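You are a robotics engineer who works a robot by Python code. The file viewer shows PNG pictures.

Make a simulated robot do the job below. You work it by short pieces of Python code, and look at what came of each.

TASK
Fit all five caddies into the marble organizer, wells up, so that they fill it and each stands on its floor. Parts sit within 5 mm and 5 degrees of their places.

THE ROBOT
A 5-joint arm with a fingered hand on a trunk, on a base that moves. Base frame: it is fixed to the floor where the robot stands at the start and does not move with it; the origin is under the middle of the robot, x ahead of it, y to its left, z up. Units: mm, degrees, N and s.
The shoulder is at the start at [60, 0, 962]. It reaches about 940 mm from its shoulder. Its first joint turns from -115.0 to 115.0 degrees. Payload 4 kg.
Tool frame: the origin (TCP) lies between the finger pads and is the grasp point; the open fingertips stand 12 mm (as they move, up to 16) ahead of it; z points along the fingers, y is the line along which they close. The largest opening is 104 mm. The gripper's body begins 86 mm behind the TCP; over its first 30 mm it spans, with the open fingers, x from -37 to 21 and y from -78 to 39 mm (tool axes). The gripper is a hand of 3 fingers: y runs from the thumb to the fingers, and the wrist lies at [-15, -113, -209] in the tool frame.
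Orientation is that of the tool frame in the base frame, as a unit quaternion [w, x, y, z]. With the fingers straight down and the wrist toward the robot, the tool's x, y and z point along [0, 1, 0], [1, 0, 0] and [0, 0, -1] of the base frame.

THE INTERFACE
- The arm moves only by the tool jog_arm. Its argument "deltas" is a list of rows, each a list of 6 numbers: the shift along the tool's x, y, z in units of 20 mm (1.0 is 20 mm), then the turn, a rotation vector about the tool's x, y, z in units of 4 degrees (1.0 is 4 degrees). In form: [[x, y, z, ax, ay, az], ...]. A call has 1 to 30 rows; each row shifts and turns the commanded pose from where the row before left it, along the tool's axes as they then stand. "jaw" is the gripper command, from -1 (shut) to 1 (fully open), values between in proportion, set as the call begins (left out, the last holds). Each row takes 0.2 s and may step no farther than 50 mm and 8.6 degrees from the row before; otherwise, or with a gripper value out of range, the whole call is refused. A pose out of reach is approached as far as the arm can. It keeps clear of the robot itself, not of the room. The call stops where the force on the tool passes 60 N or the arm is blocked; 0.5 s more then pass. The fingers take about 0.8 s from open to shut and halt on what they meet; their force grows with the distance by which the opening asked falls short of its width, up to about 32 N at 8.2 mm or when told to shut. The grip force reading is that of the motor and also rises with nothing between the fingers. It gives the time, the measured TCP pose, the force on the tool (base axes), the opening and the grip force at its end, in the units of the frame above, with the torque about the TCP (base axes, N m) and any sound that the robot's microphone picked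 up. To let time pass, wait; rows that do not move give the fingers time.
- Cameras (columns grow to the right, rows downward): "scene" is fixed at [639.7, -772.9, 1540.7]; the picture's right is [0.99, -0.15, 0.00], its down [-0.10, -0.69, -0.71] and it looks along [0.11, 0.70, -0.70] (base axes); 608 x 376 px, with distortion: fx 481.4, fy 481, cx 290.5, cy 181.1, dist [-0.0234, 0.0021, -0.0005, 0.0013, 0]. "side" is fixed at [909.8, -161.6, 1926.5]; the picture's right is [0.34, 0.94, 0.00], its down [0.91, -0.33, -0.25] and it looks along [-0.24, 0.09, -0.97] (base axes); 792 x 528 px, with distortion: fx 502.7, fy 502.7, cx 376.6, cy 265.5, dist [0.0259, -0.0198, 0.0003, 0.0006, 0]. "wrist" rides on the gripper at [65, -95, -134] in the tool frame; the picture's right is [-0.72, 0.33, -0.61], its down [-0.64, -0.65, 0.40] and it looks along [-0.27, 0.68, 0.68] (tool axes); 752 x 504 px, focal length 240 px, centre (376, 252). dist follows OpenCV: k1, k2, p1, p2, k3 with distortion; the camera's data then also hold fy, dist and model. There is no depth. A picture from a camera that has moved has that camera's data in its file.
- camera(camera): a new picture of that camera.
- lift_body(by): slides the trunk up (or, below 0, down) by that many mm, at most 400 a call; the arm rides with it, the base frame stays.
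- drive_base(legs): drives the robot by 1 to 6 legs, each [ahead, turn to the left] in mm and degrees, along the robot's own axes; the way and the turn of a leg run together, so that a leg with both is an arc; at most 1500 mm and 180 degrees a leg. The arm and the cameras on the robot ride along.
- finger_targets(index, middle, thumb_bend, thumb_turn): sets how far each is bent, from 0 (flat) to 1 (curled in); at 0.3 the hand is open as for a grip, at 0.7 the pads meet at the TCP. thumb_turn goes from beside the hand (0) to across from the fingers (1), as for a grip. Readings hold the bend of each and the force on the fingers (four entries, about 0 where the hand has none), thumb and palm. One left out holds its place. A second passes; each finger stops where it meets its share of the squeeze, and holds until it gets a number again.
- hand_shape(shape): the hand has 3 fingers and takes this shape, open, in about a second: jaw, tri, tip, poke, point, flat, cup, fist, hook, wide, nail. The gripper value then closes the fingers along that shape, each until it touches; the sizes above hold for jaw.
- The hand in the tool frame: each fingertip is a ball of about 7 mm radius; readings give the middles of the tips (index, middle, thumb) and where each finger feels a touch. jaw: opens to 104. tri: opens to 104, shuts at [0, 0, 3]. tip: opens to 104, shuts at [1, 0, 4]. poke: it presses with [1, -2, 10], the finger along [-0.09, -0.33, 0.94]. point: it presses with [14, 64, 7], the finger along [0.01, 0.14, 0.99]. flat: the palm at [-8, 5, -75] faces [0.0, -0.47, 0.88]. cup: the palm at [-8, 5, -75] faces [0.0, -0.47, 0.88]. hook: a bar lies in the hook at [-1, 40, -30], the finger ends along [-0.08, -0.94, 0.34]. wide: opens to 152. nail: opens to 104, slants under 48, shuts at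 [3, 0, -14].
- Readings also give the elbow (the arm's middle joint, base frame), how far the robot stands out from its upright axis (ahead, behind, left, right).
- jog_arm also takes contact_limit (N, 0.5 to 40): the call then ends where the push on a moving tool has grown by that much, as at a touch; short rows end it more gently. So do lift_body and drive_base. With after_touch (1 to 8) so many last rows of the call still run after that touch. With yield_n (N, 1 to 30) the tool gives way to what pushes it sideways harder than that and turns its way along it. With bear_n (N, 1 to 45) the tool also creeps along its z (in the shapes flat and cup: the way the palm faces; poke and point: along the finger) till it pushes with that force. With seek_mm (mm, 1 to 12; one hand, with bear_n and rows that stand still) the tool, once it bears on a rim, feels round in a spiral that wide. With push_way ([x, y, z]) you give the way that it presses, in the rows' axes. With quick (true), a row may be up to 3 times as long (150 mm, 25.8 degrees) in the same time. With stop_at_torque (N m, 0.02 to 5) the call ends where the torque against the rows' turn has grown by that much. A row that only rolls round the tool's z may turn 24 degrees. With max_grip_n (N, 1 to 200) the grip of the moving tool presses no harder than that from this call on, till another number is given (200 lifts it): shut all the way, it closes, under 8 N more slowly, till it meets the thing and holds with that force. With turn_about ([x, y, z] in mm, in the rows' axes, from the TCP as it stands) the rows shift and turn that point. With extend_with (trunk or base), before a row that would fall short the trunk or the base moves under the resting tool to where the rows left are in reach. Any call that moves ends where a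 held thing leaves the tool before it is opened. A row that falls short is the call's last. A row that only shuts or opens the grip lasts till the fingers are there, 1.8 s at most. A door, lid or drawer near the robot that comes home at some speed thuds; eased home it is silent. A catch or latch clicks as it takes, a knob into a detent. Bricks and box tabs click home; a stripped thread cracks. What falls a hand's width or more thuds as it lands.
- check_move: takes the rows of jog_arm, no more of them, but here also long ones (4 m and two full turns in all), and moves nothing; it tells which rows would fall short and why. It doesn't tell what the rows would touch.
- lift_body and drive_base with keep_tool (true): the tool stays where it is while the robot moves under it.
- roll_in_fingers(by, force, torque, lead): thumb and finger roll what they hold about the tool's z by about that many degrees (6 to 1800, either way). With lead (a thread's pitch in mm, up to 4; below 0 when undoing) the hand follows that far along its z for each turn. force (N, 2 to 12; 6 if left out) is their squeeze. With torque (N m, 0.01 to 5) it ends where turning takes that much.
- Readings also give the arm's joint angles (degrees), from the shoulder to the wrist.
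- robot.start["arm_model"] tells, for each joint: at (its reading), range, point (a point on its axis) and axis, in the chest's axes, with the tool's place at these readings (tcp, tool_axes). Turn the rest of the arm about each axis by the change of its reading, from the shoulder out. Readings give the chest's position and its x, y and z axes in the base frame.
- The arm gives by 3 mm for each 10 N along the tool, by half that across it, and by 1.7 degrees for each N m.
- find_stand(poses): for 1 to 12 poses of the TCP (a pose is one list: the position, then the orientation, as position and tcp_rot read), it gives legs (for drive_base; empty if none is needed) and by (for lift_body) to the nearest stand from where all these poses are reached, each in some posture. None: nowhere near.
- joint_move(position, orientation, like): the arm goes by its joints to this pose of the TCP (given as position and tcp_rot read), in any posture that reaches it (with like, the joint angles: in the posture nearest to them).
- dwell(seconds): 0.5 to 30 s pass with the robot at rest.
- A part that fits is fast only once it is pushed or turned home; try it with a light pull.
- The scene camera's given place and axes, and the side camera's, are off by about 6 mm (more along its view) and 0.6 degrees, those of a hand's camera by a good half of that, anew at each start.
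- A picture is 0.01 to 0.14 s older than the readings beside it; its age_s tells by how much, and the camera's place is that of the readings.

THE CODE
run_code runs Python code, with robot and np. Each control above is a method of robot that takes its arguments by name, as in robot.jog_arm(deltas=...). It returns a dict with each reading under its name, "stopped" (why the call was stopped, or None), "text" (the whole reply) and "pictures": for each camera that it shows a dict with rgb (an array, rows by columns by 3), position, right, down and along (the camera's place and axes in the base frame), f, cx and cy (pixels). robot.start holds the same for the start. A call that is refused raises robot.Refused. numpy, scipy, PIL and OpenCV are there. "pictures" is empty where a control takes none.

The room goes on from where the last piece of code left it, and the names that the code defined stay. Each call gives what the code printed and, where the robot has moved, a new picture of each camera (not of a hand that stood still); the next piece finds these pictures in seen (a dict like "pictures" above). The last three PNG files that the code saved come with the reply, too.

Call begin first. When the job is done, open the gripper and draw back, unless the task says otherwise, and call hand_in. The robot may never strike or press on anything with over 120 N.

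Request:
begin()

```text
The code runs in /workdir/runs/start0.
time: 0.0
position: [576.2, -347.4, 1019.3]
tcp_rot: [0.002, 0.886, 0.464, -0.003]
contact_force: [-0.2, 0.1, -0.3]
torque: [-0.01, -0.01, 0.03]
grip_width: 103.7
grasp_force: 0.0
shape: jaw
bend: [0.3, 0.3, 0.3, 0.97]
finger forces: [0.0, 0.1, 0.1, 0.0, 0.0, 0.0]
fingertips: [[5.7, 57.4, 2.8], [-10.6, 58.3, 4.1], [-0.5, -58.8, 1.9]]
joint angles: [35.3, 20.8, 0.0, 81.2, 0.0, 41.0, -0.8]
elbow: [187.2, -91.2, 1264.5]
trunk travel left (down, up): [-475.0, 515.0]
robot x, y, heading: [-1.3, 2.9, 0.2]
stands out: [640.0, 286.0, 326.0, 408.0]
chest position: [0.1, 0.8, 961.5]
chest axes: [[1.0, 0.0, 0.0], [0.0, 1.0, 0.0], [0.0, 0.0, 1.0]]
at 0 s; pictures: scene, wrist, side
```

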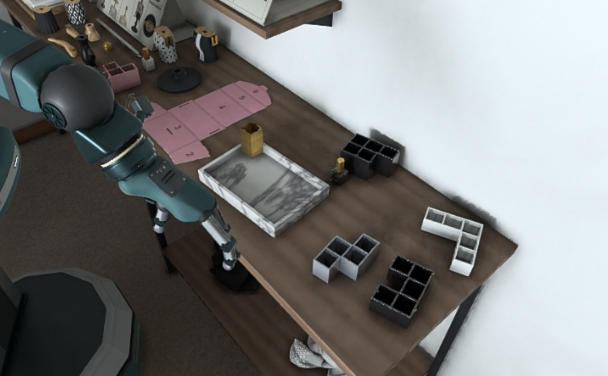

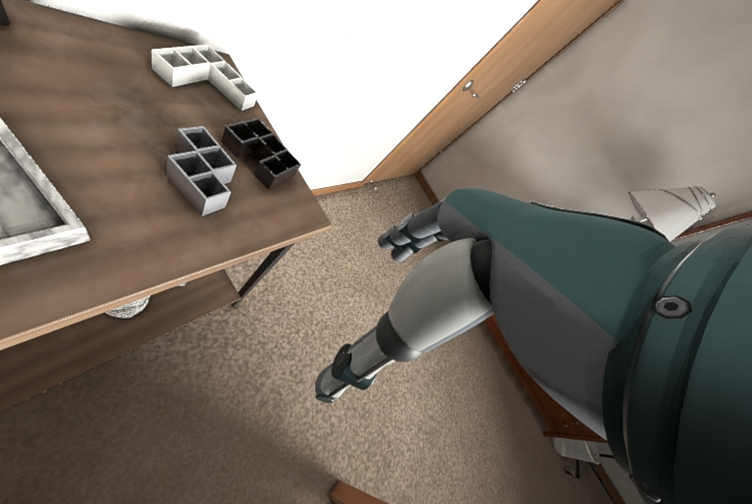

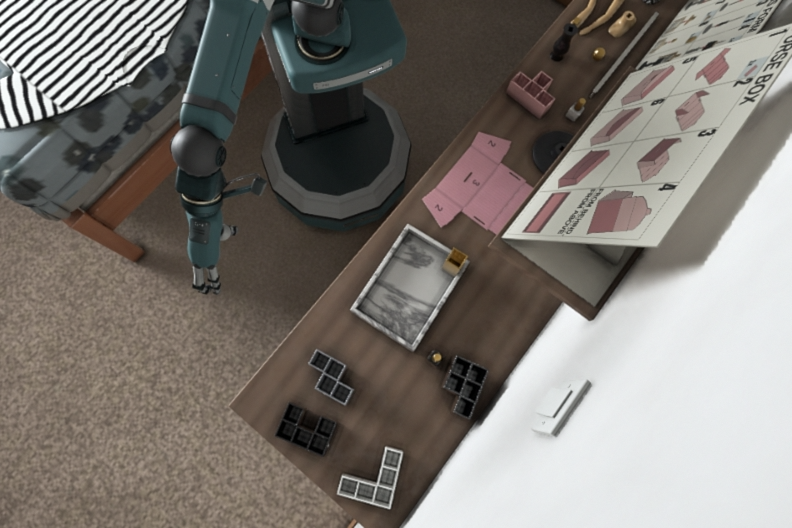

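```python
import numpy as np, cv2, json
from PIL import Image
s=robot.start
print(s.keys())
print(s['arm_model'])
for k,p in s['pictures'].items():
    print(k,{a:(b if a!='rgb' else b.shape) for a,b in p.items()})
def crop(p,box,sc,name):
    im=Image.fromarray(p['rgb']).crop(box)
    im=im.resize((int(im.width*sc),int(im.height*sc)),Image.LANCZOS); im.save(name)
P0=s['pictures']
crop(P0['side'],(260,200,520,528),4,'a.png')
crop(P0['scene'],(180,100,520,340),4,'b.png')
crop(P0['side'],(420,0,700,260),4,'c.png')
```

```text
dict_keys(['stopped', 'text', 'time', 'position', 'tcp_rot', 'contact_force', 'torque', 'grip_width', 'grasp_force', 'shape', 'bend', 'finger forces', 'fingertips', 'joint angles', 'elbow', 'trunk travel left (down, up)', 'robot x, y, heading', 'stands out', 'chest position', 'chest axes', 'pictures', 'arm_model'])
{'at': [35.3, 20.8, 0.0, 81.2, 0.0, 41.0, -0.75], 'range': [[-112.0, 112.0], [-18.0, 155.0], [0.0, 0.0], [2.0, 147.0], [0.0, 0.0], [-115.0, 115.0], [-172.0, 172.0]], 'point': [[60.0, 0.0, -99.9], [60.0, 0.0, 0.1], [89.5, -20.9, 95.2], [186.8, -89.8, 304.1], [283.8, -158.5, 317.0], [476.3, -294.8, 266.9], [510.7, -319.1, 211.0]], 'axis': [[0.0, 0.0, -1.0], [0.5779, 0.8161, 0.0], [0.0, 0.0, 0.0], [0.5779, 0.8161, 0.0], [0.0, 0.0, 0.0], [0.5779, 0.8161, 0.0], [0.4912, -0.3478, -0.7986]], 'slides': [False, False, False, False, False, False, False], 'tcp': [577.2, -348.3, 57.6], 'tool_axes': [[0.5692, 0.8221, -0.0079], [0.8222, -0.5693, 0.0], [-0.0045, -0.0065, -1.0]]}
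scene {'position': array([ 639.7, -772.9, 1540.7]), 'right': array([ 0.989 , -0.1479,  0.    ]), 'down': array([-0.1038, -0.6938, -0.7126]), 'along': array([ 0.1054,  0.7048, -0.7016]), 'f': 481.4, 'cx': 290.5, 'cy': 181.1, 'fy': 481.0, 'dist': array([-0.0234,  0.0021, -0.0005,  0.0013,  0.    ]), 'model': 'radial', 'age_s': 0.031, 'rgb': (376, 608, 3)}
wrist {'position': array([ 536.8, -240.7, 1152.6]), 'right': array([-0.1382, -0.7727,  0.6195]), 'down': array([-0.9035, -0.1579, -0.3985]), 'along': array([ 0.4057, -0.6148, -0.6763]), 'f': 239.6, 'cx': 376.0, 'cy': 252.0, 'age_s': 0.037, 'rgb': (504, 752, 3)}
side {'position': array([ 909.8, -161.6, 1926.5]), 'right': array([0.3383, 0.941 , 0.    ]), 'down': array([ 0.9108, -0.3275, -0.2515]), 'along': array([-0.2366,  0.0851, -0.9679]), 'f': 502.7, 'cx': 376.6, 'cy': 265.5, 'fy': 502.7, 'dist': array([ 0.0259, -0.0198,  0.0003,  0.0006,  0.    ]), 'model': 'radial', 'age_s': 0.03, 'rgb': (528, 792, 3)}
at 0 s; pictures: a.png, b.png, c.png
```

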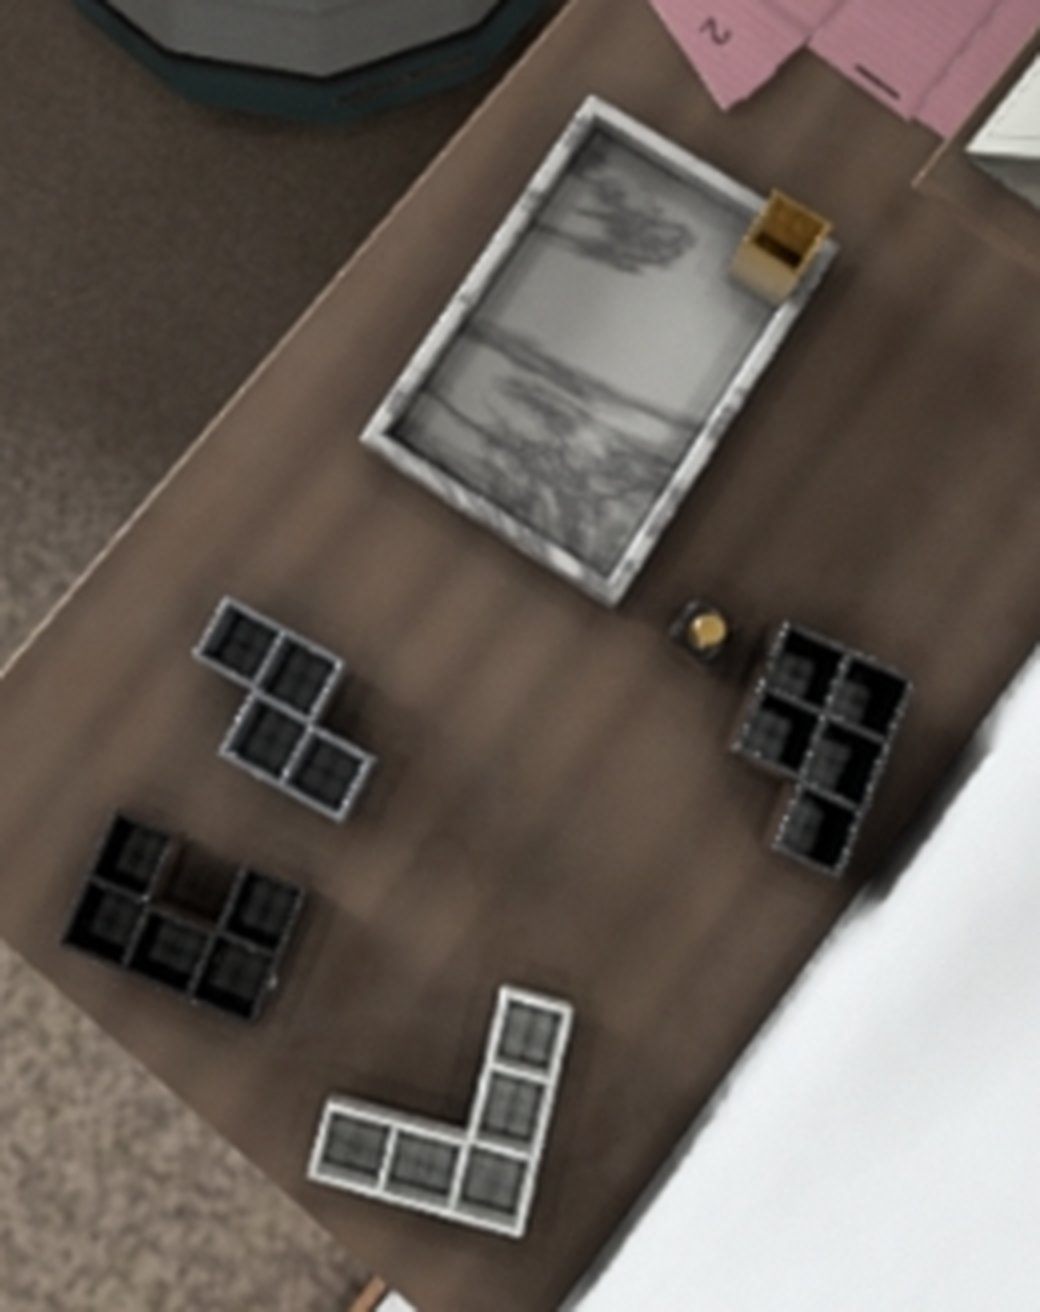

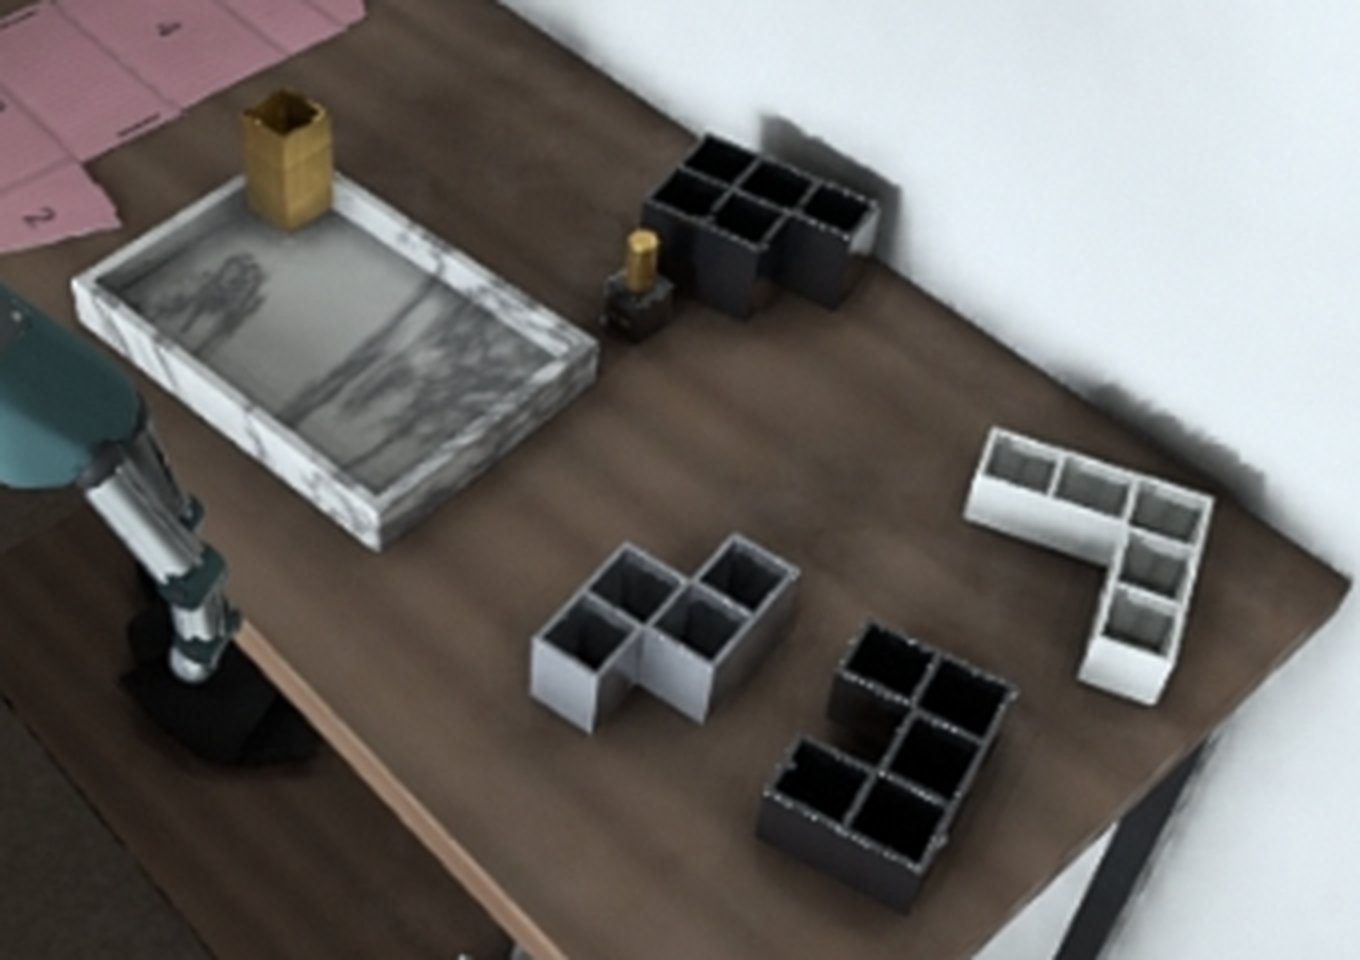

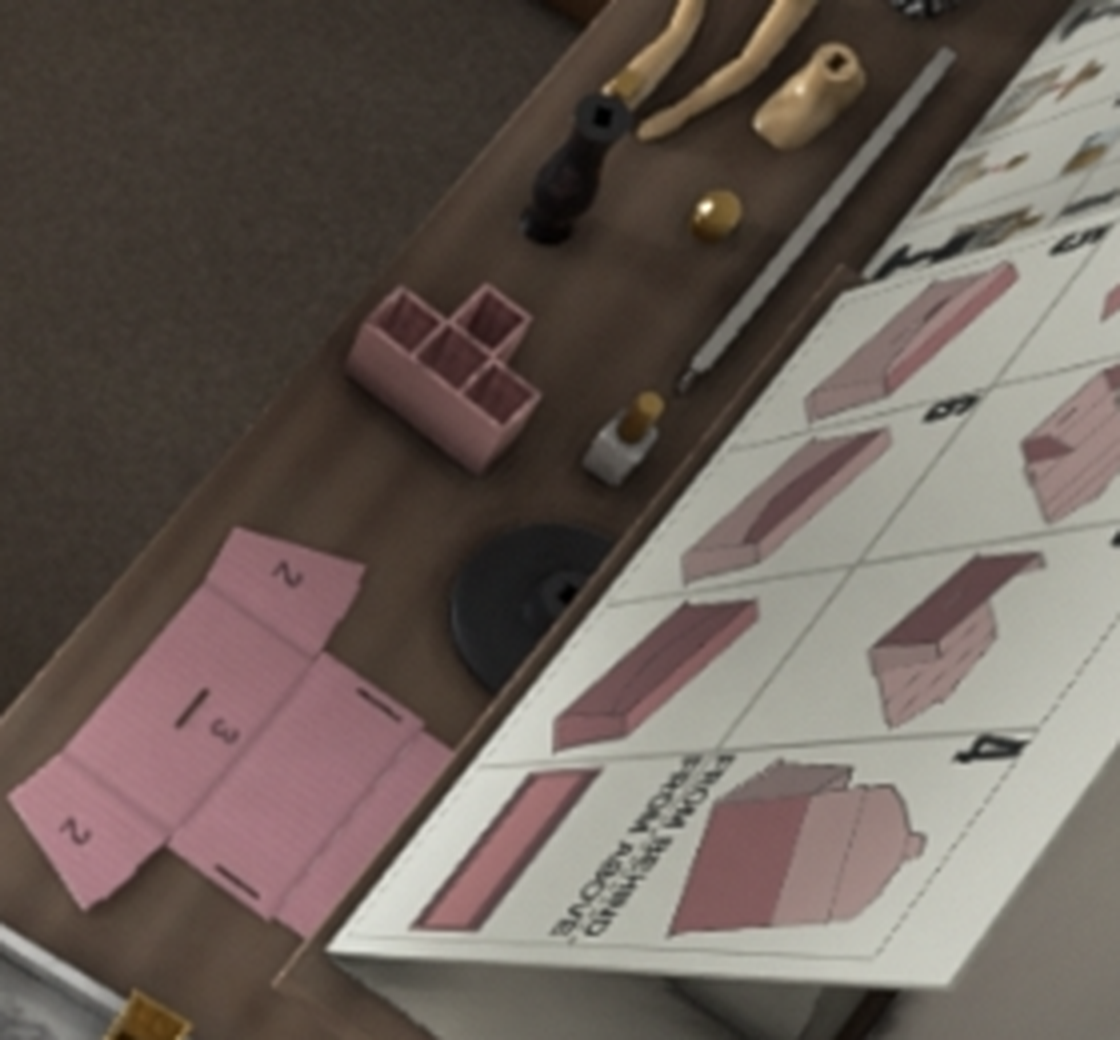

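```python
from scipy.spatial.transform import Rotation as Rot
np.set_printoptions(precision=1,suppress=True)
def camK(p):
    return np.array([[p['f'],0,p['cx']],[0,p.get('fy',p['f']),p['cy']],[0,0,1.]])
def camR(p):
    R=np.array([p['right'],p['down'],p['along']],float)
    u,_,vt=np.linalg.svd(R); return u@vt
def ray(p,uv):
    d=np.array(p.get('dist',np.zeros(5)),float)
    n=cv2.undistortPoints(np.array([[uv]],float),camK(p),d)[0,0]
    v=camR(p).T@np.array([n[0],n[1],1]); return np.array(p['position'],float),v/np.linalg.norm(v)
def proj(p,X):
    X=np.atleast_2d(np.array(X,float)); c=(X-p['position'])@camR(p).T
    d=np.array(p.get('dist',np.zeros(5)),float)
    return cv2.projectPoints(c,np.zeros(3),np.zeros(3),camK(p),d)[0][:,0]
def onz(p,uv,z):
    o,v=ray(p,uv); return o+v*(z-o[2])/v[2]
def tri(*obs):
    A=np.zeros((3,3));b=np.zeros(3);rs=[]
    for p,uv in obs:
        o,v=ray(p,uv);M=np.eye(3)-np.outer(v,v);A+=M;b+=M@o;rs.append((M,o))
    X=np.linalg.solve(A,b); return X,[round(float(np.linalg.norm(M@(X-o))),1) for M,o in rs]
def A(x,y): return (260+(x+.5)/4-.5,200+(y+.5)/4-.5)
def B(x,y): return (180+(x+.5)/4-.5,100+(y+.5)/4-.5)
pairs={'org near-L':((590,95),(73,280)),'org near-R':((360,437),(378,510)),'org far-R':((614,603),(598,345)),
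'S1':((226,598),(533,640)),'S2':((194,655),(598,672)),'S3':((341,822),(798,570)),'S4':((376,760),(737,535)),'S5':((343,662),(627,543)),'S6':((220,750),(712,660)),
'V1':((503,986),(995,428)),'V2':((573,1003),(973,475)),
'V3':((521,1235),(1214,497)),'V4':((309,1175),(1170,655)),'V5':((329,1099),(1095,637)),
'U1':((118,812),(765,793)),'U2':((64,942),(922,868)),'U3':((253,1020),(1016,692)),'U4':((304,889),(872,621)),
'P1':((786,622),(645,203)),'P2':((912,686),(708,134)),'P3':((836,875),(877,205)),'P4':((733,746),(758,248))}
for k,(a,b) in pairs.items(): print(k,*tri((P0['side'],A(*a)),(P0['scene'],B(*b))))
```

```text
org near-L [554.5  42.7 793.5] [5.3, 5.3]
org near-R [ 703.9 -152.9  796.4] [4.8, 4.8]
org far-R [839.  -49.4 791. ] [5.4, 5.4]
S1 [ 765.1 -251.2  807.6] [5.4, 5.4]
S2 [ 789.7 -276.7  812.9] [4.7, 4.7]
S3 [ 898.8 -229.5  807.6] [5.5, 5.5]
S4 [ 875.4 -201.8  805. ] [4.8, 4.8]
S5 [ 820.2 -201.7  808.7] [5.0, 5.0]
S6 [ 842.4 -278.6  814. ] [4.7, 4.7]
V1 [1006.7 -177.2  835.8] [1.6, 1.6]
V2 [1029.8 -142.9  756. ] [7.4, 7.4]
V3 [1122.8 -208.5  798.4] [5.1, 5.1]
V4 [1058.2 -300.9  803.4] [5.5, 5.5]
V5 [1029.3 -281.1  797.1] [4.1, 4.1]
U1 [ 853.  -341.5  798.8] [5.6, 5.6]
U2 [ 907.9 -388.   800.7] [4.3, 4.3]
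U3 [ 979.6 -306.4  799.1] [3.5, 3.5]
U4 [ 925.7 -259.8  802.2] [4.3, 4.3]
P1 [881.7  32.2 818.7] [5.3, 5.3]
P2 [933.7  83.4 821.7] [7.7, 7.7]
P3 [1011.3    7.3  822.1] [5.9, 5.9]
P4 [933.1 -19.8 824. ] [4.9, 4.9]
at 0 s; pictures: none, as the robot has not moved
```

```python
pcs={'S':[(0,0),(0,1),(1,1),(1,2)],'U':[(0,0),(1,0),(1,1),(1,2),(0,2)],'V':[(2,0),(2,1),(2,2),(1,2),(0,2)],'P':[(0,0),(0,1),(1,0),(1,1),(2,1)],'T':[(1,0),(1,1),(1,2),(0,1)]}
def rots(c):
    out=[];seenr=set()
    for k in range(4):
        m=np.min(c,0);n=tuple(sorted((a-m[0],b-m[1]) for a,b in c))
        if n not in seenr: seenr.add(n);out.append((k*90,n))
        c=[(-b,a) for a,b in c]
    return out
free={(u,v) for u in range(6) for v in range(4)}-{(0,3)}
sols=[]
def solve(free,left,cur):
    if not left: sols.append(dict(cur));return
    f=min(free)
    for k in left:
        for r,c in rots(pcs[k]):
            o=(f[0]-c[0][0],f[1]-c[0][1]);cc={(a+o[0],b+o[1]) for a,b in c}
            if cc<=free: solve(free-cc,[x for x in left if x!=k],cur+[(k,(r,cc))])
solve(free,list(pcs),[])
for so in sols:
    print({k:v[0] for k,v in so.items()})
    for v in range(3,-1,-1): print(''.join(next((k for k in so if (u,v) in so[k][1]),'#') for u in range(6)))
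crop(P0['scene'],(40,0,300,180),5,'a.png')
def C(x,y): return (420+(x+.5)/4-.5,0+(y+.5)/4-.5)
for uv in [(366,320),(402,285),(485,283),(531,320),(541,394),(503,430)]: print(onz(P0['side'],C(*uv),815))
for uv in [(231,405),(350,520),(400,528),(560,0),(490,243),(590,321)]: print(uv,onz(P0['side'],uv,760))
print('table corner',tri((P0['side'],(231,405)),(P0['wrist'],(331,226))))
print('shelf corner',tri((P0['side'],(489,246)),(P0['scene'],(266,32))))
print('shelf corner2',tri((P0['side'],(590,320)),(P0['scene'],(341,3))))
```

```text
{'V': 180, 'P': 90, 'T': 90, 'U': 270, 'S': 0}
#PTTTS
VPPTSS
VPPUSU
VVVUUU
[298.  417.7 815. ]
[282.6 449.  815. ]
[299.2 498.6 815. ]
[333.3 514.7 815. ]
[383.2 498.7 815. ]
[398.1 466.2 815. ]
(231, 405) [ 817.  -473.3  760. ]
(350, 520) [1127.2 -299.5  760. ]
(400, 528) [1177.1 -205.7  760. ]
(560, 0) [ 84. 672. 760.]
(490, 243) [664.5 218.4 760. ]
(590, 321) [917.2 361.7 760. ]
table corner (array([ 815.9, -476.1,  758.4]), [2.5, 2.5])
shelf corner (array([ 729.4,  112.6, 1079.8]), [6.9, 6.9])
shelf corner2 (array([ 907.1,  221.6, 1079.8]), [7.0, 7.0])
at 0 s; pictures: a.png
```

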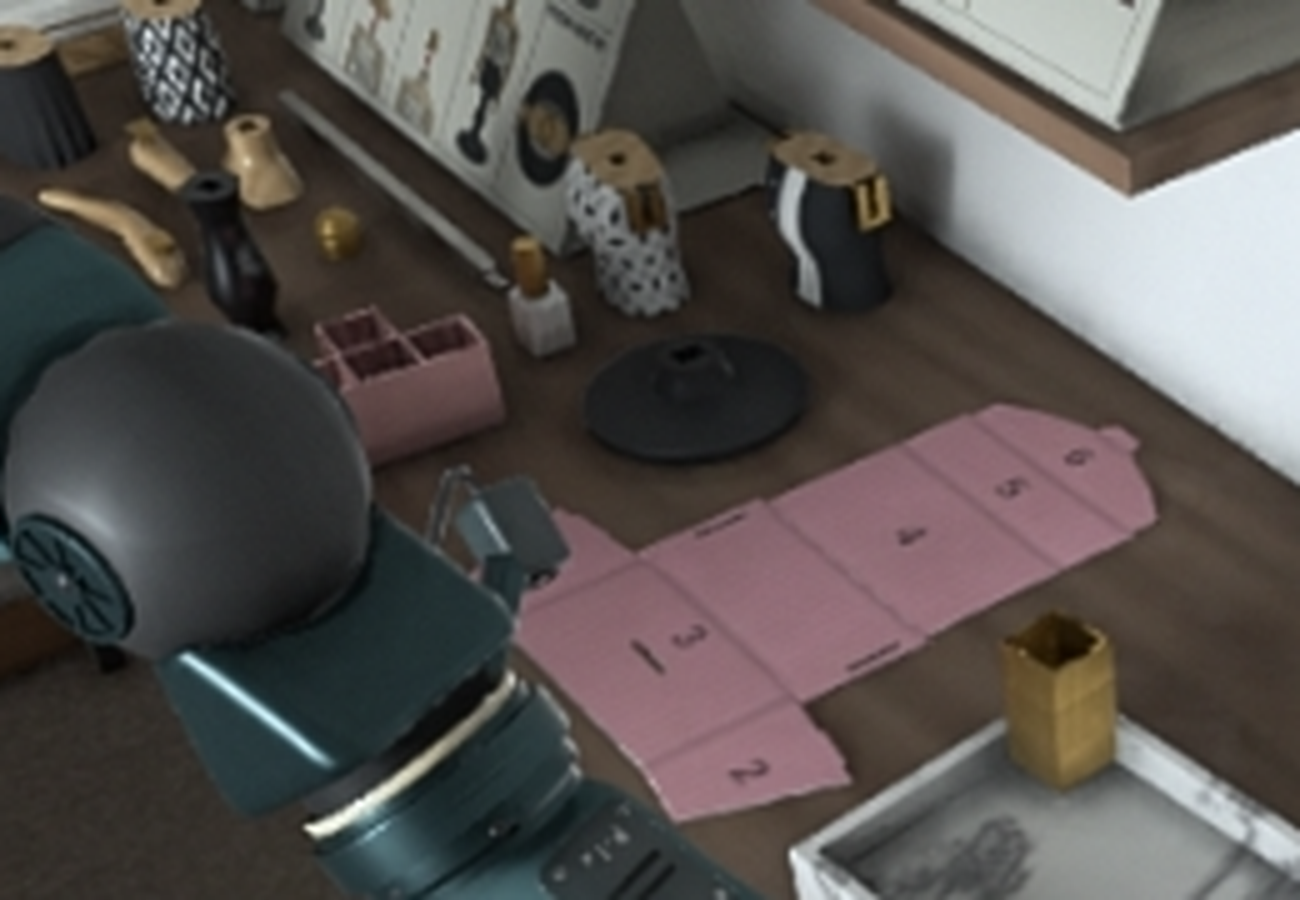

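```python
Z=[0,0,0,0,0,0]
ims=[]
for sh in ['jaw','tip','tri','nail']:
    r=robot.hand_shape(shape=sh)
    for j in [1,0,-0.5,-0.75,-1]:
        r=robot.jog_arm(deltas=[Z]*3,jaw=j)
        print(sh,j,r['grip_width'],r['grasp_force'],r['bend'],r['fingertips'])
        if j in(-0.5,):
            pw=robot.camera(camera='wrist')['pictures']['wrist'];ps=robot.camera(camera='scene')['pictures']['scene']
            a=Image.fromarray(pw['rgb']).crop((300,180,540,420)).resize((480,480),Image.LANCZOS)
            b=Image.fromarray(ps['rgb']).crop((140,170,260,290)).resize((480,480),Image.LANCZOS)
            ims.append(np.vstack([np.array(a),np.array(b)]))
    robot.jog_arm(deltas=[Z]*3,jaw=1)
Image.fromarray(np.hstack(ims)).save('a.png')
print(r['text'])
r=robot.hand_shape(shape='jaw')
```

```text
jaw 1 103.7 0.0 [0.3, 0.3, 0.3, 0.97] [[5.7, 57.4, 2.8], [-10.6, 58.3, 4.1], [-0.5, -58.8, 1.9]]
jaw 0 50.6 0.1 [0.5, 0.5, 0.5, 1.0] [[6.2, 33.4, 4.1], [-11.3, 33.3, 4.2], [-1.0, -32.4, 2.4]]
jaw -0.5 25.8 0.0 [0.6, 0.6, 0.6, 1.0] [[6.2, 19.8, 4.3], [-10.4, 20.3, 4.3], [-0.2, -20.9, 2.8]]
jaw -0.75 13.8 0.1 [0.65, 0.65, 0.65, 1.0] [[6.2, 14.0, 5.3], [-11.1, 13.7, 4.6], [0.3, -14.5, 2.7]]
jaw -1 0.0 32.0 [0.72, 0.71, 0.72, 1.0] [[6.5, -0.3, 2.3], [-9.1, 5.5, 3.5], [-1.0, 4.3, 0.0]]
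tip 1 91.7 0.1 [0.3, 0.93, 0.35, 0.97] [[0.8, 59.0, 3.0], [-8.5, -3.5, -47.2], [-0.2, -59.5, 1.0]]
tip 0 50.5 0.0 [0.5, 0.93, 0.5, 1.0] [[-0.5, 33.4, 4.3], [-8.5, -3.5, -47.2], [-0.3, -33.0, 2.6]]
tip -0.5 24.2 0.0 [0.59, 0.93, 0.6, 1.0] [[1.1, 20.1, 4.2], [-8.5, -3.5, -47.2], [0.0, -21.2, 3.8]]
tip -0.75 12.3 0.1 [0.65, 0.93, 0.65, 1.0] [[1.4, 12.2, 4.3], [-8.7, -3.8, -46.8], [-0.4, -14.3, 3.4]]
tip -1 0.2 32.1 [0.72, 0.96, 0.74, 1.0] [[2.6, 0.2, 1.8], [-9.0, -2.4, -52.9], [-5.3, -0.6, 0.2]]
tri 1 95.2 0.3 [0.3, 0.3, 0.35, 0.97] [[8.1, 59.9, 3.3], [-9.2, 58.9, 3.9], [0.3, -59.8, 0.9]]
tri 0 51.0 0.2 [0.5, 0.5, 0.5, 1.0] [[8.3, 32.6, 3.5], [-9.5, 33.7, 4.4], [0.7, -33.1, 2.4]]
tri -0.5 26.2 0.1 [0.6, 0.6, 0.6, 1.0] [[8.8, 19.4, 3.8], [-9.2, 20.1, 4.1], [0.1, -20.3, 2.8]]
tri -0.75 12.0 0.0 [0.65, 0.65, 0.65, 1.0] [[7.6, 12.5, 3.7], [-9.9, 12.0, 4.9], [0.4, -14.8, 3.1]]
tri -1 0.1 31.8 [0.71, 0.72, 0.74, 1.0] [[8.6, 1.9, 3.2], [-8.7, 0.9, 2.3], [0.0, 2.6, 0.2]]
nail 1 96.4 0.1 [0.31, 0.93, 0.3, 0.97] [[0.4, 58.7, 1.9], [-9.2, -4.3, -46.7], [-0.3, -59.1, 2.0]]
nail 0 52.9 0.1 [0.57, 0.93, 0.38, 1.0] [[0.1, 32.7, -10.5], [-9.2, -4.3, -46.7], [0.2, -33.8, -10.6]]
nail -0.5 26.5 0.0 [0.71, 0.93, 0.5, 1.0] [[1.8, 21.1, -14.0], [-9.2, -4.3, -46.7], [2.1, -21.3, -14.6]]
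nail -0.75 14.8 0.1 [0.73, 0.93, 0.5, 1.0] [[2.8, 14.2, -14.6], [-9.2, -4.3, -46.7], [3.1, -15.0, -15.2]]
nail -1 0.0 31.7 [0.77, 0.98, 0.5, 1.0] [[5.1, 3.0, -13.8], [-7.9, -3.9, -54.6], [3.0, -7.3, -16.4]]
time: 49.8
position: [576.2, -347.4, 1019.3]
tcp_rot: [0.002, 0.886, 0.464, -0.003]
contact_force: [0.0, -0.1, -0.1]
mean force: [0.05, 0.01, 0.07]
torque: [-0.06, -0.04, -0.02]
grip_width: 0.0
grasp_force: 31.7
shape: nail
bend: [0.77, 0.98, 0.5, 1.0]
finger forces: [0.1, 0.0, 0.1, 0.0, 0.0, 0.1]
fingertips: [[5.1, 3.0, -13.8], [-7.9, -3.9, -54.6], [3.0, -7.3, -16.4]]
joint angles: [35.3, 20.8, 0.0, 81.2, 0.0, 41.0, -0.8]
elbow: [187.2, -91.2, 1264.5]
joints allow a turn about the tool's z of: [0.0, 0.0]
trunk travel left (down, up): [-475.0, 515.0]
robot x, y, heading: [-1.3, 2.9, 0.2]
stands out: [623.0, 286.0, 326.0, 390.0]
chest position: [0.1, 0.8, 961.5]
chest axes: [[1.0, 0.0, 0.0], [0.0, 1.0, 0.0], [0.0, 0.0, 1.0]]
at 54 s; pictures: scene, wrist, side, a.png
```

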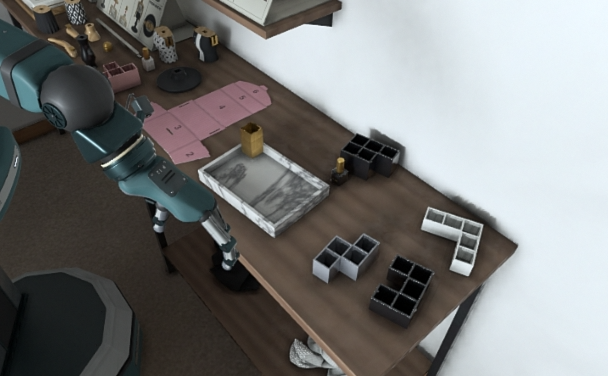

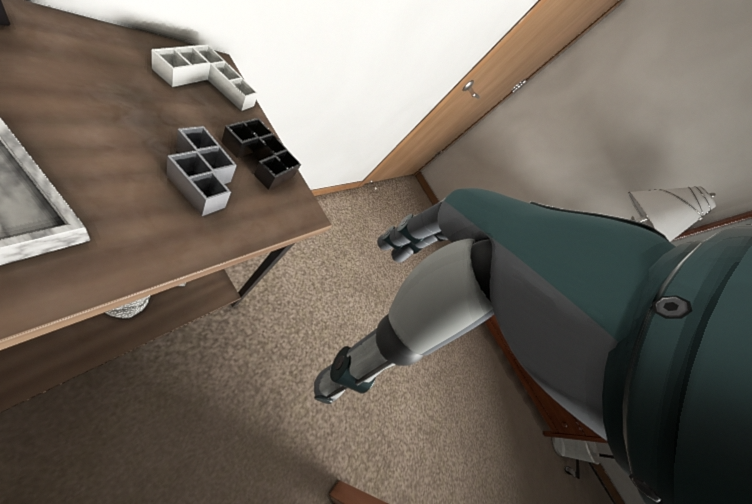

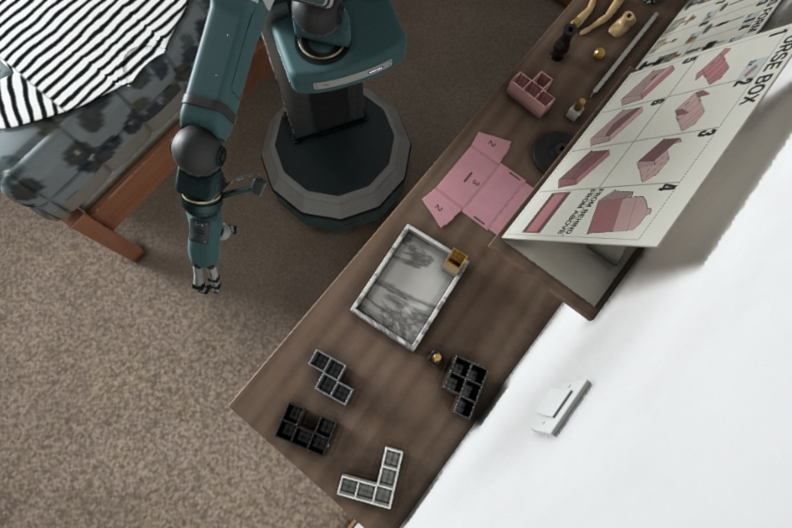

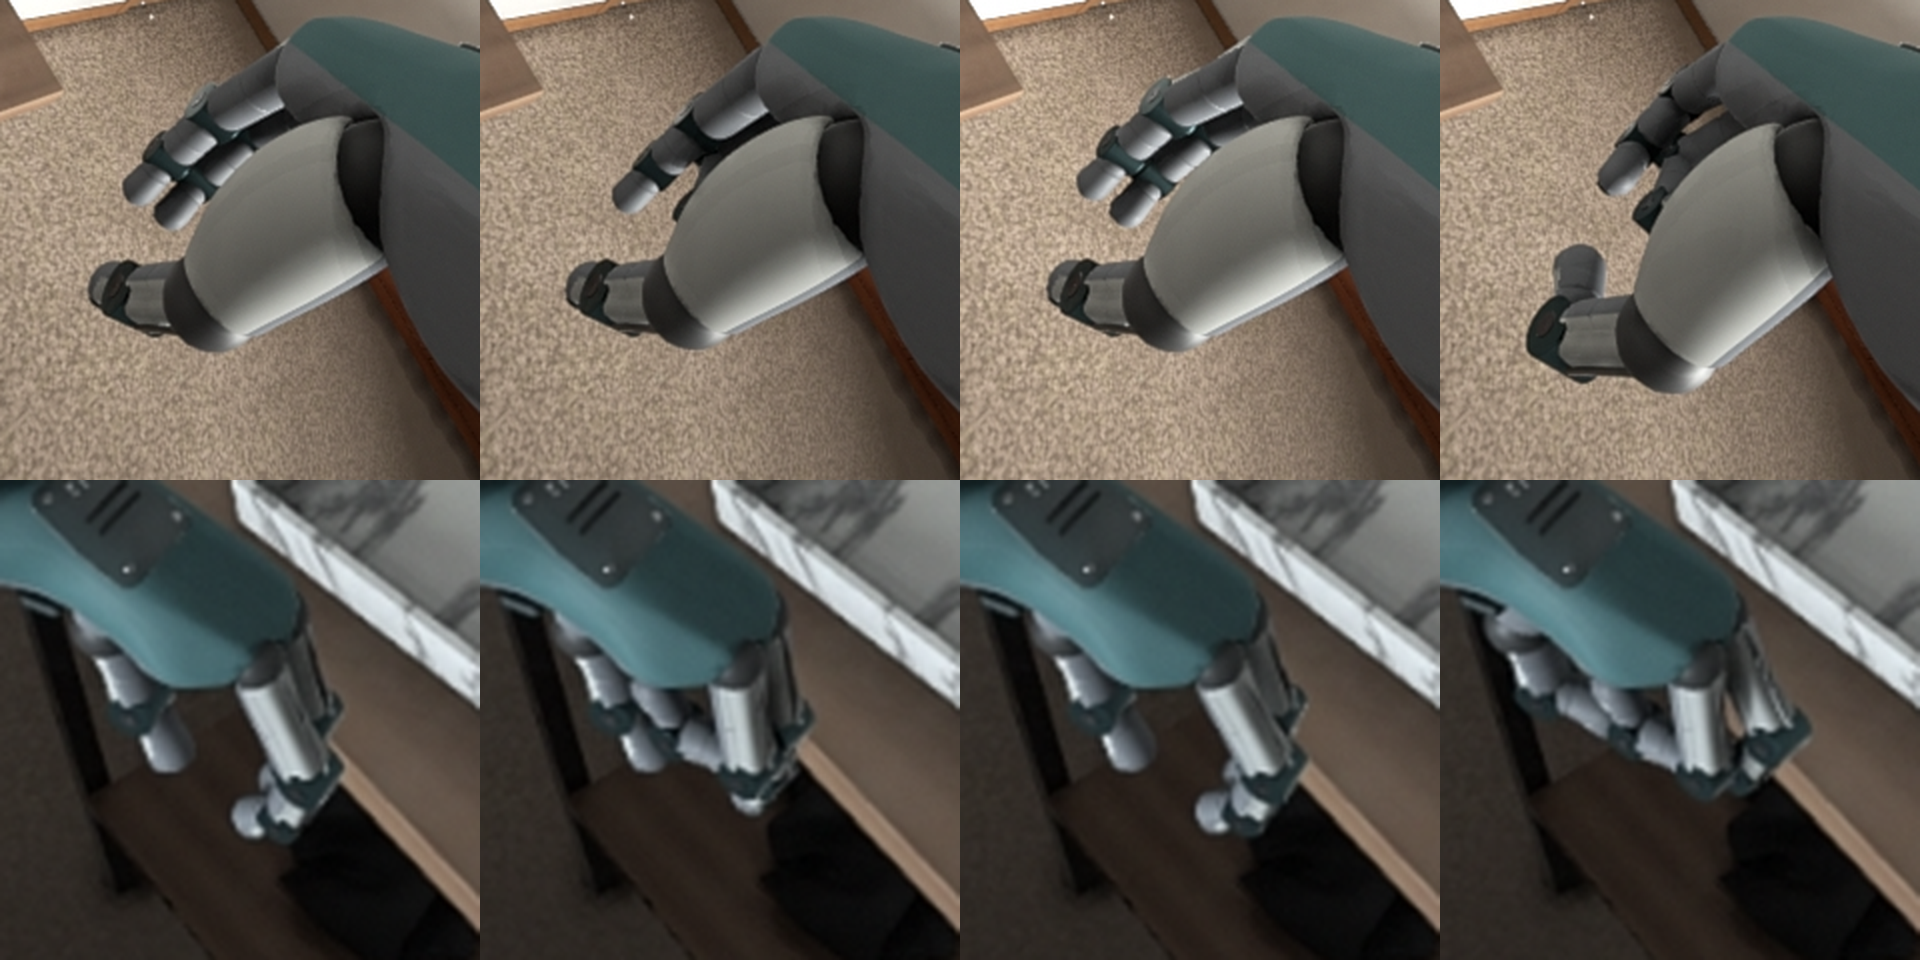

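```python
import time
am=s['arm_model']
def q2R(q): return Rot.from_quat([q[1],q[2],q[3],q[0]]).as_matrix()
def R2q(R):
    q=Rot.from_matrix(R).as_quat(); return [float(q[3]),float(q[0]),float(q[1]),float(q[2])]
JI=[0,1,3,5,6]
def fk(q):
    p=np.array(am['tcp'],float);R=np.array(am['tool_axes'],float).T
    for i in JI[::-1]:
        ax=np.array(am['axis'][i]);ax=ax/np.linalg.norm(ax);pt=np.array(am['point'][i])
        M=Rot.from_rotvec(ax*np.radians(q[i]-am['at'][i])).as_matrix();p=pt+M@(p-pt);R=M@R
    return p,R
np.set_printoptions(precision=3,suppress=True)
print(fk([0,0,0,0,0,0,0])); print(fk([0,20.8,0,81.2,0,41,0]))
R0=np.array(am['tool_axes']).T
print('roll axis in tool',R0.T@np.array(am['axis'][6]),'wrist in tool',R0.T@(np.array(am['point'][5])-am['tcp']),R0.T@(np.array(am['point'][6])-am['tcp']))
np.set_printoptions(precision=1,suppress=True)
crop(P0['side'],(0,0,440,330),3,'a.png')
print(robot.find_stand(poses=[[920,-320,800,0,0.4,0.9165,0]])['text'])
```

```text
(array([ 95.244,  15.104, 929.496]), array([[ 0.   , -0.799,  0.602],
       [ 1.   ,  0.   , -0.   ],
       [-0.   ,  0.602,  0.799]]))
(array([683.529,  15.071,  57.717]), array([[-0.,  1.,  0.],
       [ 1.,  0., -0.],
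       [-0.,  0., -1.]]))
roll axis in tool [-0.     0.602  0.799] wrist in tool [ -15.103 -113.418 -209.194] [ -15.058  -71.3   -153.291]
legs: None
by: None
at 56 s; pictures: scene, wrist, side, a.png
```

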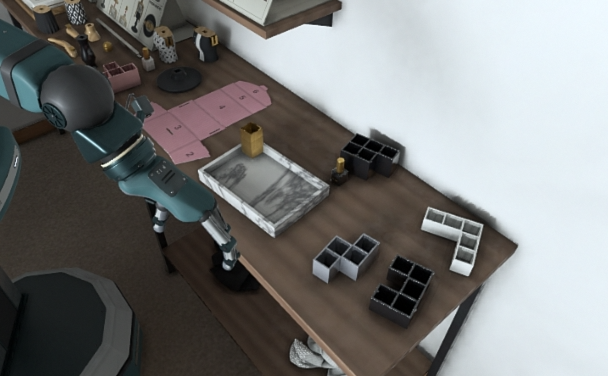

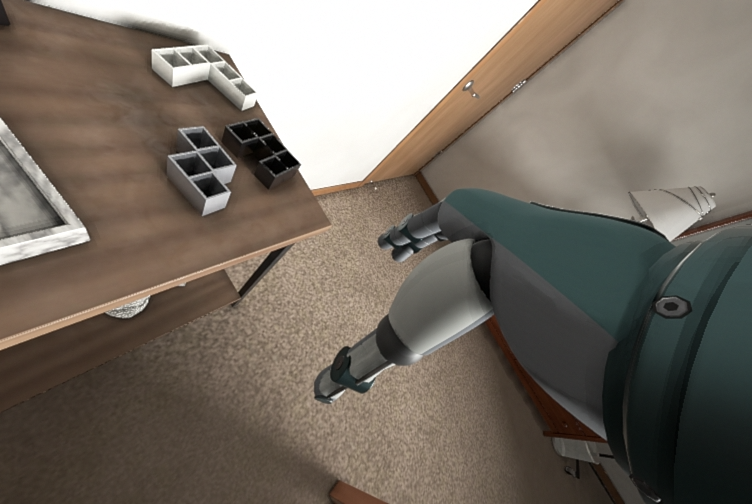

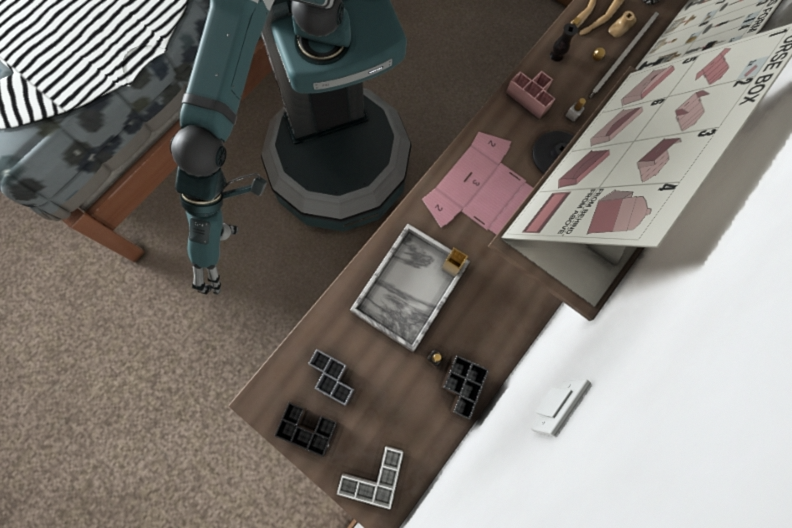

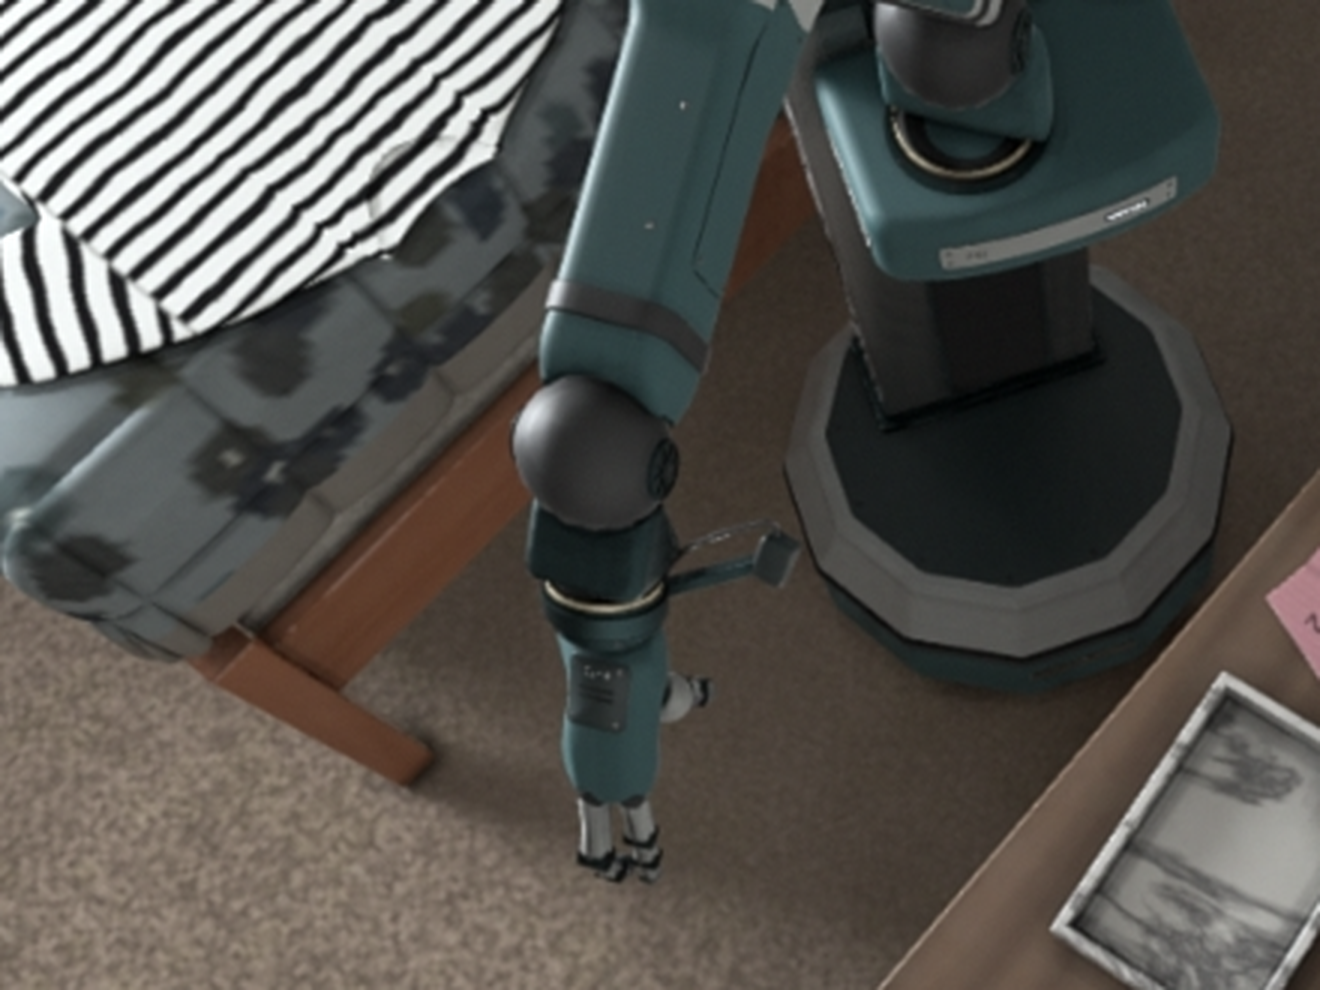

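```python
def D(x,y): return ((x+.5)/3-.5,(y+.5)/3-.5)
sd=P0['side'];sc=P0['scene'];wr=P0['wrist']
# table edge
e=[onz(sd,uv,760) for uv in [(231,405),D(880,988),D(1318,470),C(0,718),C(610,0)]]
print(np.array(e))
d=e[0]-e[-1];print('edge az',np.degrees(np.arctan2(d[1],d[0])))
tt=d[:2]/np.linalg.norm(d[:2]);nn=np.array([-tt[1],tt[0]])
def tn(X): return np.array([X[0]*tt[0]+X[1]*tt[1],X[0]*nn[0]+X[1]*nn[1]])
print('edge',[tn(x) for x in e])
for nm,uv,z in [('bed foot',D(410,785),0),('bed foot2',D(435,750),0),('rail low',D(340,690),200),('rail low',D(820,200),200),('base front',D(1025,655),200),('base L',D(1232,435),200),('base R',D(783,470),200)]:
    X=onz(sd,uv,z);print(nm,X,tn(X))
for nm,uv in [('wall base',(315,195)),('wall base',(365,186)),('room corner',(417,175)),('wall2',(470,260)),('leg',(238,303)),('bed foot',(333,485))]:
    X=onz(wr,uv,0);print(nm,X,tn(X))
for uv in [(519,245),(346,376),(290,90)]:
    X=onz(sc,uv,760);print(uv,X,tn(X))
for k,X in dict(org=(555,43),org2=(704,-153),org3=(839,-49),S=(830,-240),U=(915,-325),V=(1070,-220),P=(940,20),T=(335,470),shelf=(729,112)).items(): print(k,tn(X))
```

```text
[[ 817.  -473.3  760. ]
 [ 702.2 -293.   760. ]
 [ 408.9  186.7  760. ]
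 [ 450.5  118.1  760. ]
 [  94.3  703.7  760. ]]
edge az -58.448658411889326
edge [array([830.8, 448.6]), array([617.1, 445.1]), array([ 54.9, 446.1]), array([135.1, 445.8]), array([-550.4,  448.6])]
bed foot [ 101.4 -880.     0. ] [ 803.  -374.1]
bed foot2 [  65.4 -838.2    0. ] [ 748.5 -382.9]
rail low [  41.3 -857.3  200. ] [ 752.2 -413.4]
rail low [-413.3 -119.8  200. ] [-114.2 -414.8]
base front [276.3 -70.1 200. ] [204.4 198.8]
base L [ 86.8 269.7 200. ] [-184.4  215.1]
base R [ -57.9 -276.1  200. ] [ 205.  -193.8]
wall base [1559.4 -834.     0. ] [1526.7  892.5]
wall base [ 1817.2 -1278.7     0. ] [2040.5  879.4]
room corner [ 2289.3 -2055.4     0. ] [2949.5  875.4]
wall2 [ 1366.2 -2623.6     0. ] [2950.6 -208.6]
leg [ 838.9 -450.4    0. ] [822.7 479.2]
bed foot [  97.3 -858.4    0. ] [ 782.4 -366.3]
(519, 245) [1191.1 -242.2  760. ] [829.7 888.3]
(346, 376) [ 779.4 -453.8  760. ] [794.6 426.7]
(290, 90) [810.6 379.8 760. ] [100.5 889.5]
org [253.8 495.5]
org2 [498.8 519.9]
org3 [480.8 689.3]
S [638.8 581.7]
U [755.7 609.7]
V [747.4 796.7]
P [474.8 811.5]
T [-225.2  531.4]
shelf [286.  679.8]
at 56 s; pictures: none, as the robot has not moved
```

```python
import pickle
ST={'r':robot.dwell(seconds=0.5)}
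def upd(r):
    if 'position' in r: ST['r']=r
    if r.get('stopped'): print('STOPPED:',r['stopped'])
    return r
def pose(r=None):
    r=r or ST['r']; return np.array(r['position'],float),q2R(r['tcp_rot'])
def shoulder(r=None):
    r=r or ST['r']; h=np.radians(r['robot x, y, heading'][2]); c=np.array(r['chest position'],float)
    return c+60*np.array([np.cos(h),np.sin(h),0])
def Rv(th):
    c,s_=np.cos(th),np.sin(th); return np.array([[-s_,c,0],[c,s_,0],[0,0,-1.]])
def azim(p,S):
    d=(p-S)[:2]; return np.arctan2(d[1],d[0])-np.arcsin(15.07/np.linalg.norm(d))
def yawof(R): return np.degrees(np.arctan2(R[1,1],R[0,1]))
def W(t,n,z=0): 
    v=t*tt+n*nn; return np.array([v[0],v[1],z])
AZN=np.degrees(np.arctan2(nn[1],nn[0]))
def show(r=None):
    r=r or ST['r'];p,R=pose(r);b=r['robot x, y, heading']
    print('p',p,'tn',tn(p),'yaw %.2f'%yawof(R),'tilt',np.round(np.degrees(R[2,:2]),2).tolist(),'F',r.get('mean force',r['contact_force']),'w',r['grip_width'],r['grasp_force'],'| base tn',tn(b),'h',b[2],'q',r['joint angles'],'cz',r['chest position'][2])
def rows_from(poses,p0,R0):
    rows=[]
    for p,R in poses:
        rows.append([float(x) for x in list(R0.T@(p-p0)/20)+list(np.degrees(Rot.from_matrix(R0.T@R).as_rotvec())/4)]);p0,R0=p,R
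    return rows
def goto(p,step=25,polar=False,settle=2,Rt=None,**kw):
    p=np.array(p,float);p0,R0=pose();S=shoulder()
    th0,th1=azim(p0,S),azim(p,S);dth=(th1-th0+np.pi)%(2*np.pi)-np.pi
    E0=Rot.from_matrix(Rv(th0).T@R0).as_rotvec();E1=np.zeros(3) if Rt is None else Rot.from_matrix(Rt).as_rotvec()
    r0=np.linalg.norm((p0-S)[:2]);r1=np.linalg.norm((p-S)[:2])
    L=np.linalg.norm(p-p0) if not polar else np.linalg.norm([r1-r0,max(r0,r1)*dth,p[2]-p0[2]])
    n=int(max(1,np.ceil(L/step),np.ceil(np.degrees(abs(dth)+np.linalg.norm(E1-E0))/4)))
    ps=[];a0=np.arctan2(*(p0-S)[1::-1]);a1=np.arctan2(*(p-S)[1::-1]);da=(a1-a0+np.pi)%(2*np.pi)-np.pi
    for i in range(1,n+1):
        f=i/n
        if polar:
            rr=r0+(r1-r0)*f;a=a0+da*f;q=np.array([S[0]+rr*np.cos(a),S[1]+rr*np.sin(a),p0[2]+(p[2]-p0[2])*f])
        else: q=p0+(p-p0)*f
        ps.append((q,Rv(azim(q,S))@Rot.from_rotvec(E0+(E1-E0)*f).as_matrix()))
    rows=rows_from(ps,p0,R0)+[Z]*settle
    for i in range(0,len(rows),30):
        r=upd(robot.jog_arm(deltas=rows[i:i+30],**kw))
        if r.get('stopped'): break
    return r
def polar(az,rad,z):
    S=shoulder();a=np.radians(az);return np.array([S[0]+rad*np.cos(a),S[1]+rad*np.sin(a),z])
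SH=[]
def snap(cams=('wrist','side','scene')):
    d={}
    for c in cams:
        r=robot.camera(camera=c);d[c]=r['pictures'][c]
    d['r']={k:v for k,v in ST['r'].items() if k!='pictures'};SH.append(d);return len(SH)-1
SH.append(dict(P0,r={k:v for k,v in s.items() if k!='pictures'}))
upd(robot.hand_shape(shape='tip'));upd(robot.jog_arm(deltas=[Z]*3,jaw=-0.6))
tg=polar(-34,430,960);r=goto(tg);print(tg);show();print(r['text'])
```

```text
[ 416.6 -239.4  960. ]
p [ 419.  -241.7  961.2] tn [425.2 230.6] yaw -36.00 tilt [0.1, 0.05] F [-0.43, 0.63, -0.38] w 20.5 0.1 | base tn [-3.2  0.4] h 0.2 q [36.0, -8.4, 0.0, 126.4, 0.0, 24.8, 0.1] cz 961.5
time: 64.6
position: [419.0, -241.7, 961.2]
tcp_rot: [0.0, 0.891, 0.454, 0.001]
contact_force: [-0.6, -0.5, -0.1]
mean force: [-0.43, 0.63, -0.38]
torque: [0.01, 0.04, 0.01]
grip_width: 20.5
grasp_force: 0.1
shape: tip
bend: [0.62, 0.93, 0.62, 1.0]
finger forces: [0.0, 0.0, 0.0, 0.1, 0.0, 0.1]
fingertips: [[-0.3, 16.5, 4.3], [-9.0, -3.5, -46.8], [0.1, -17.8, 2.9]]
joint angles: [36.0, -8.4, 0.0, 126.4, 0.0, 24.8, 0.1]
elbow: [49.9, 8.9, 1302.9]
joints allow a turn about the tool's z of: [0.0, 0.0]
trunk travel left (down, up): [-475.0, 515.0]
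robot x, y, heading: [-1.3, 2.9, 0.2]
stands out: [461.0, 286.0, 326.0, 326.0]
chest position: [0.2, 0.7, 961.5]
chest axes: [[1.0, 0.0, -0.0001], [0.0, 1.0, 0.0001], [0.0001, -0.0001, 1.0]]
at 65 s; pictures: scene, wrist, side
```

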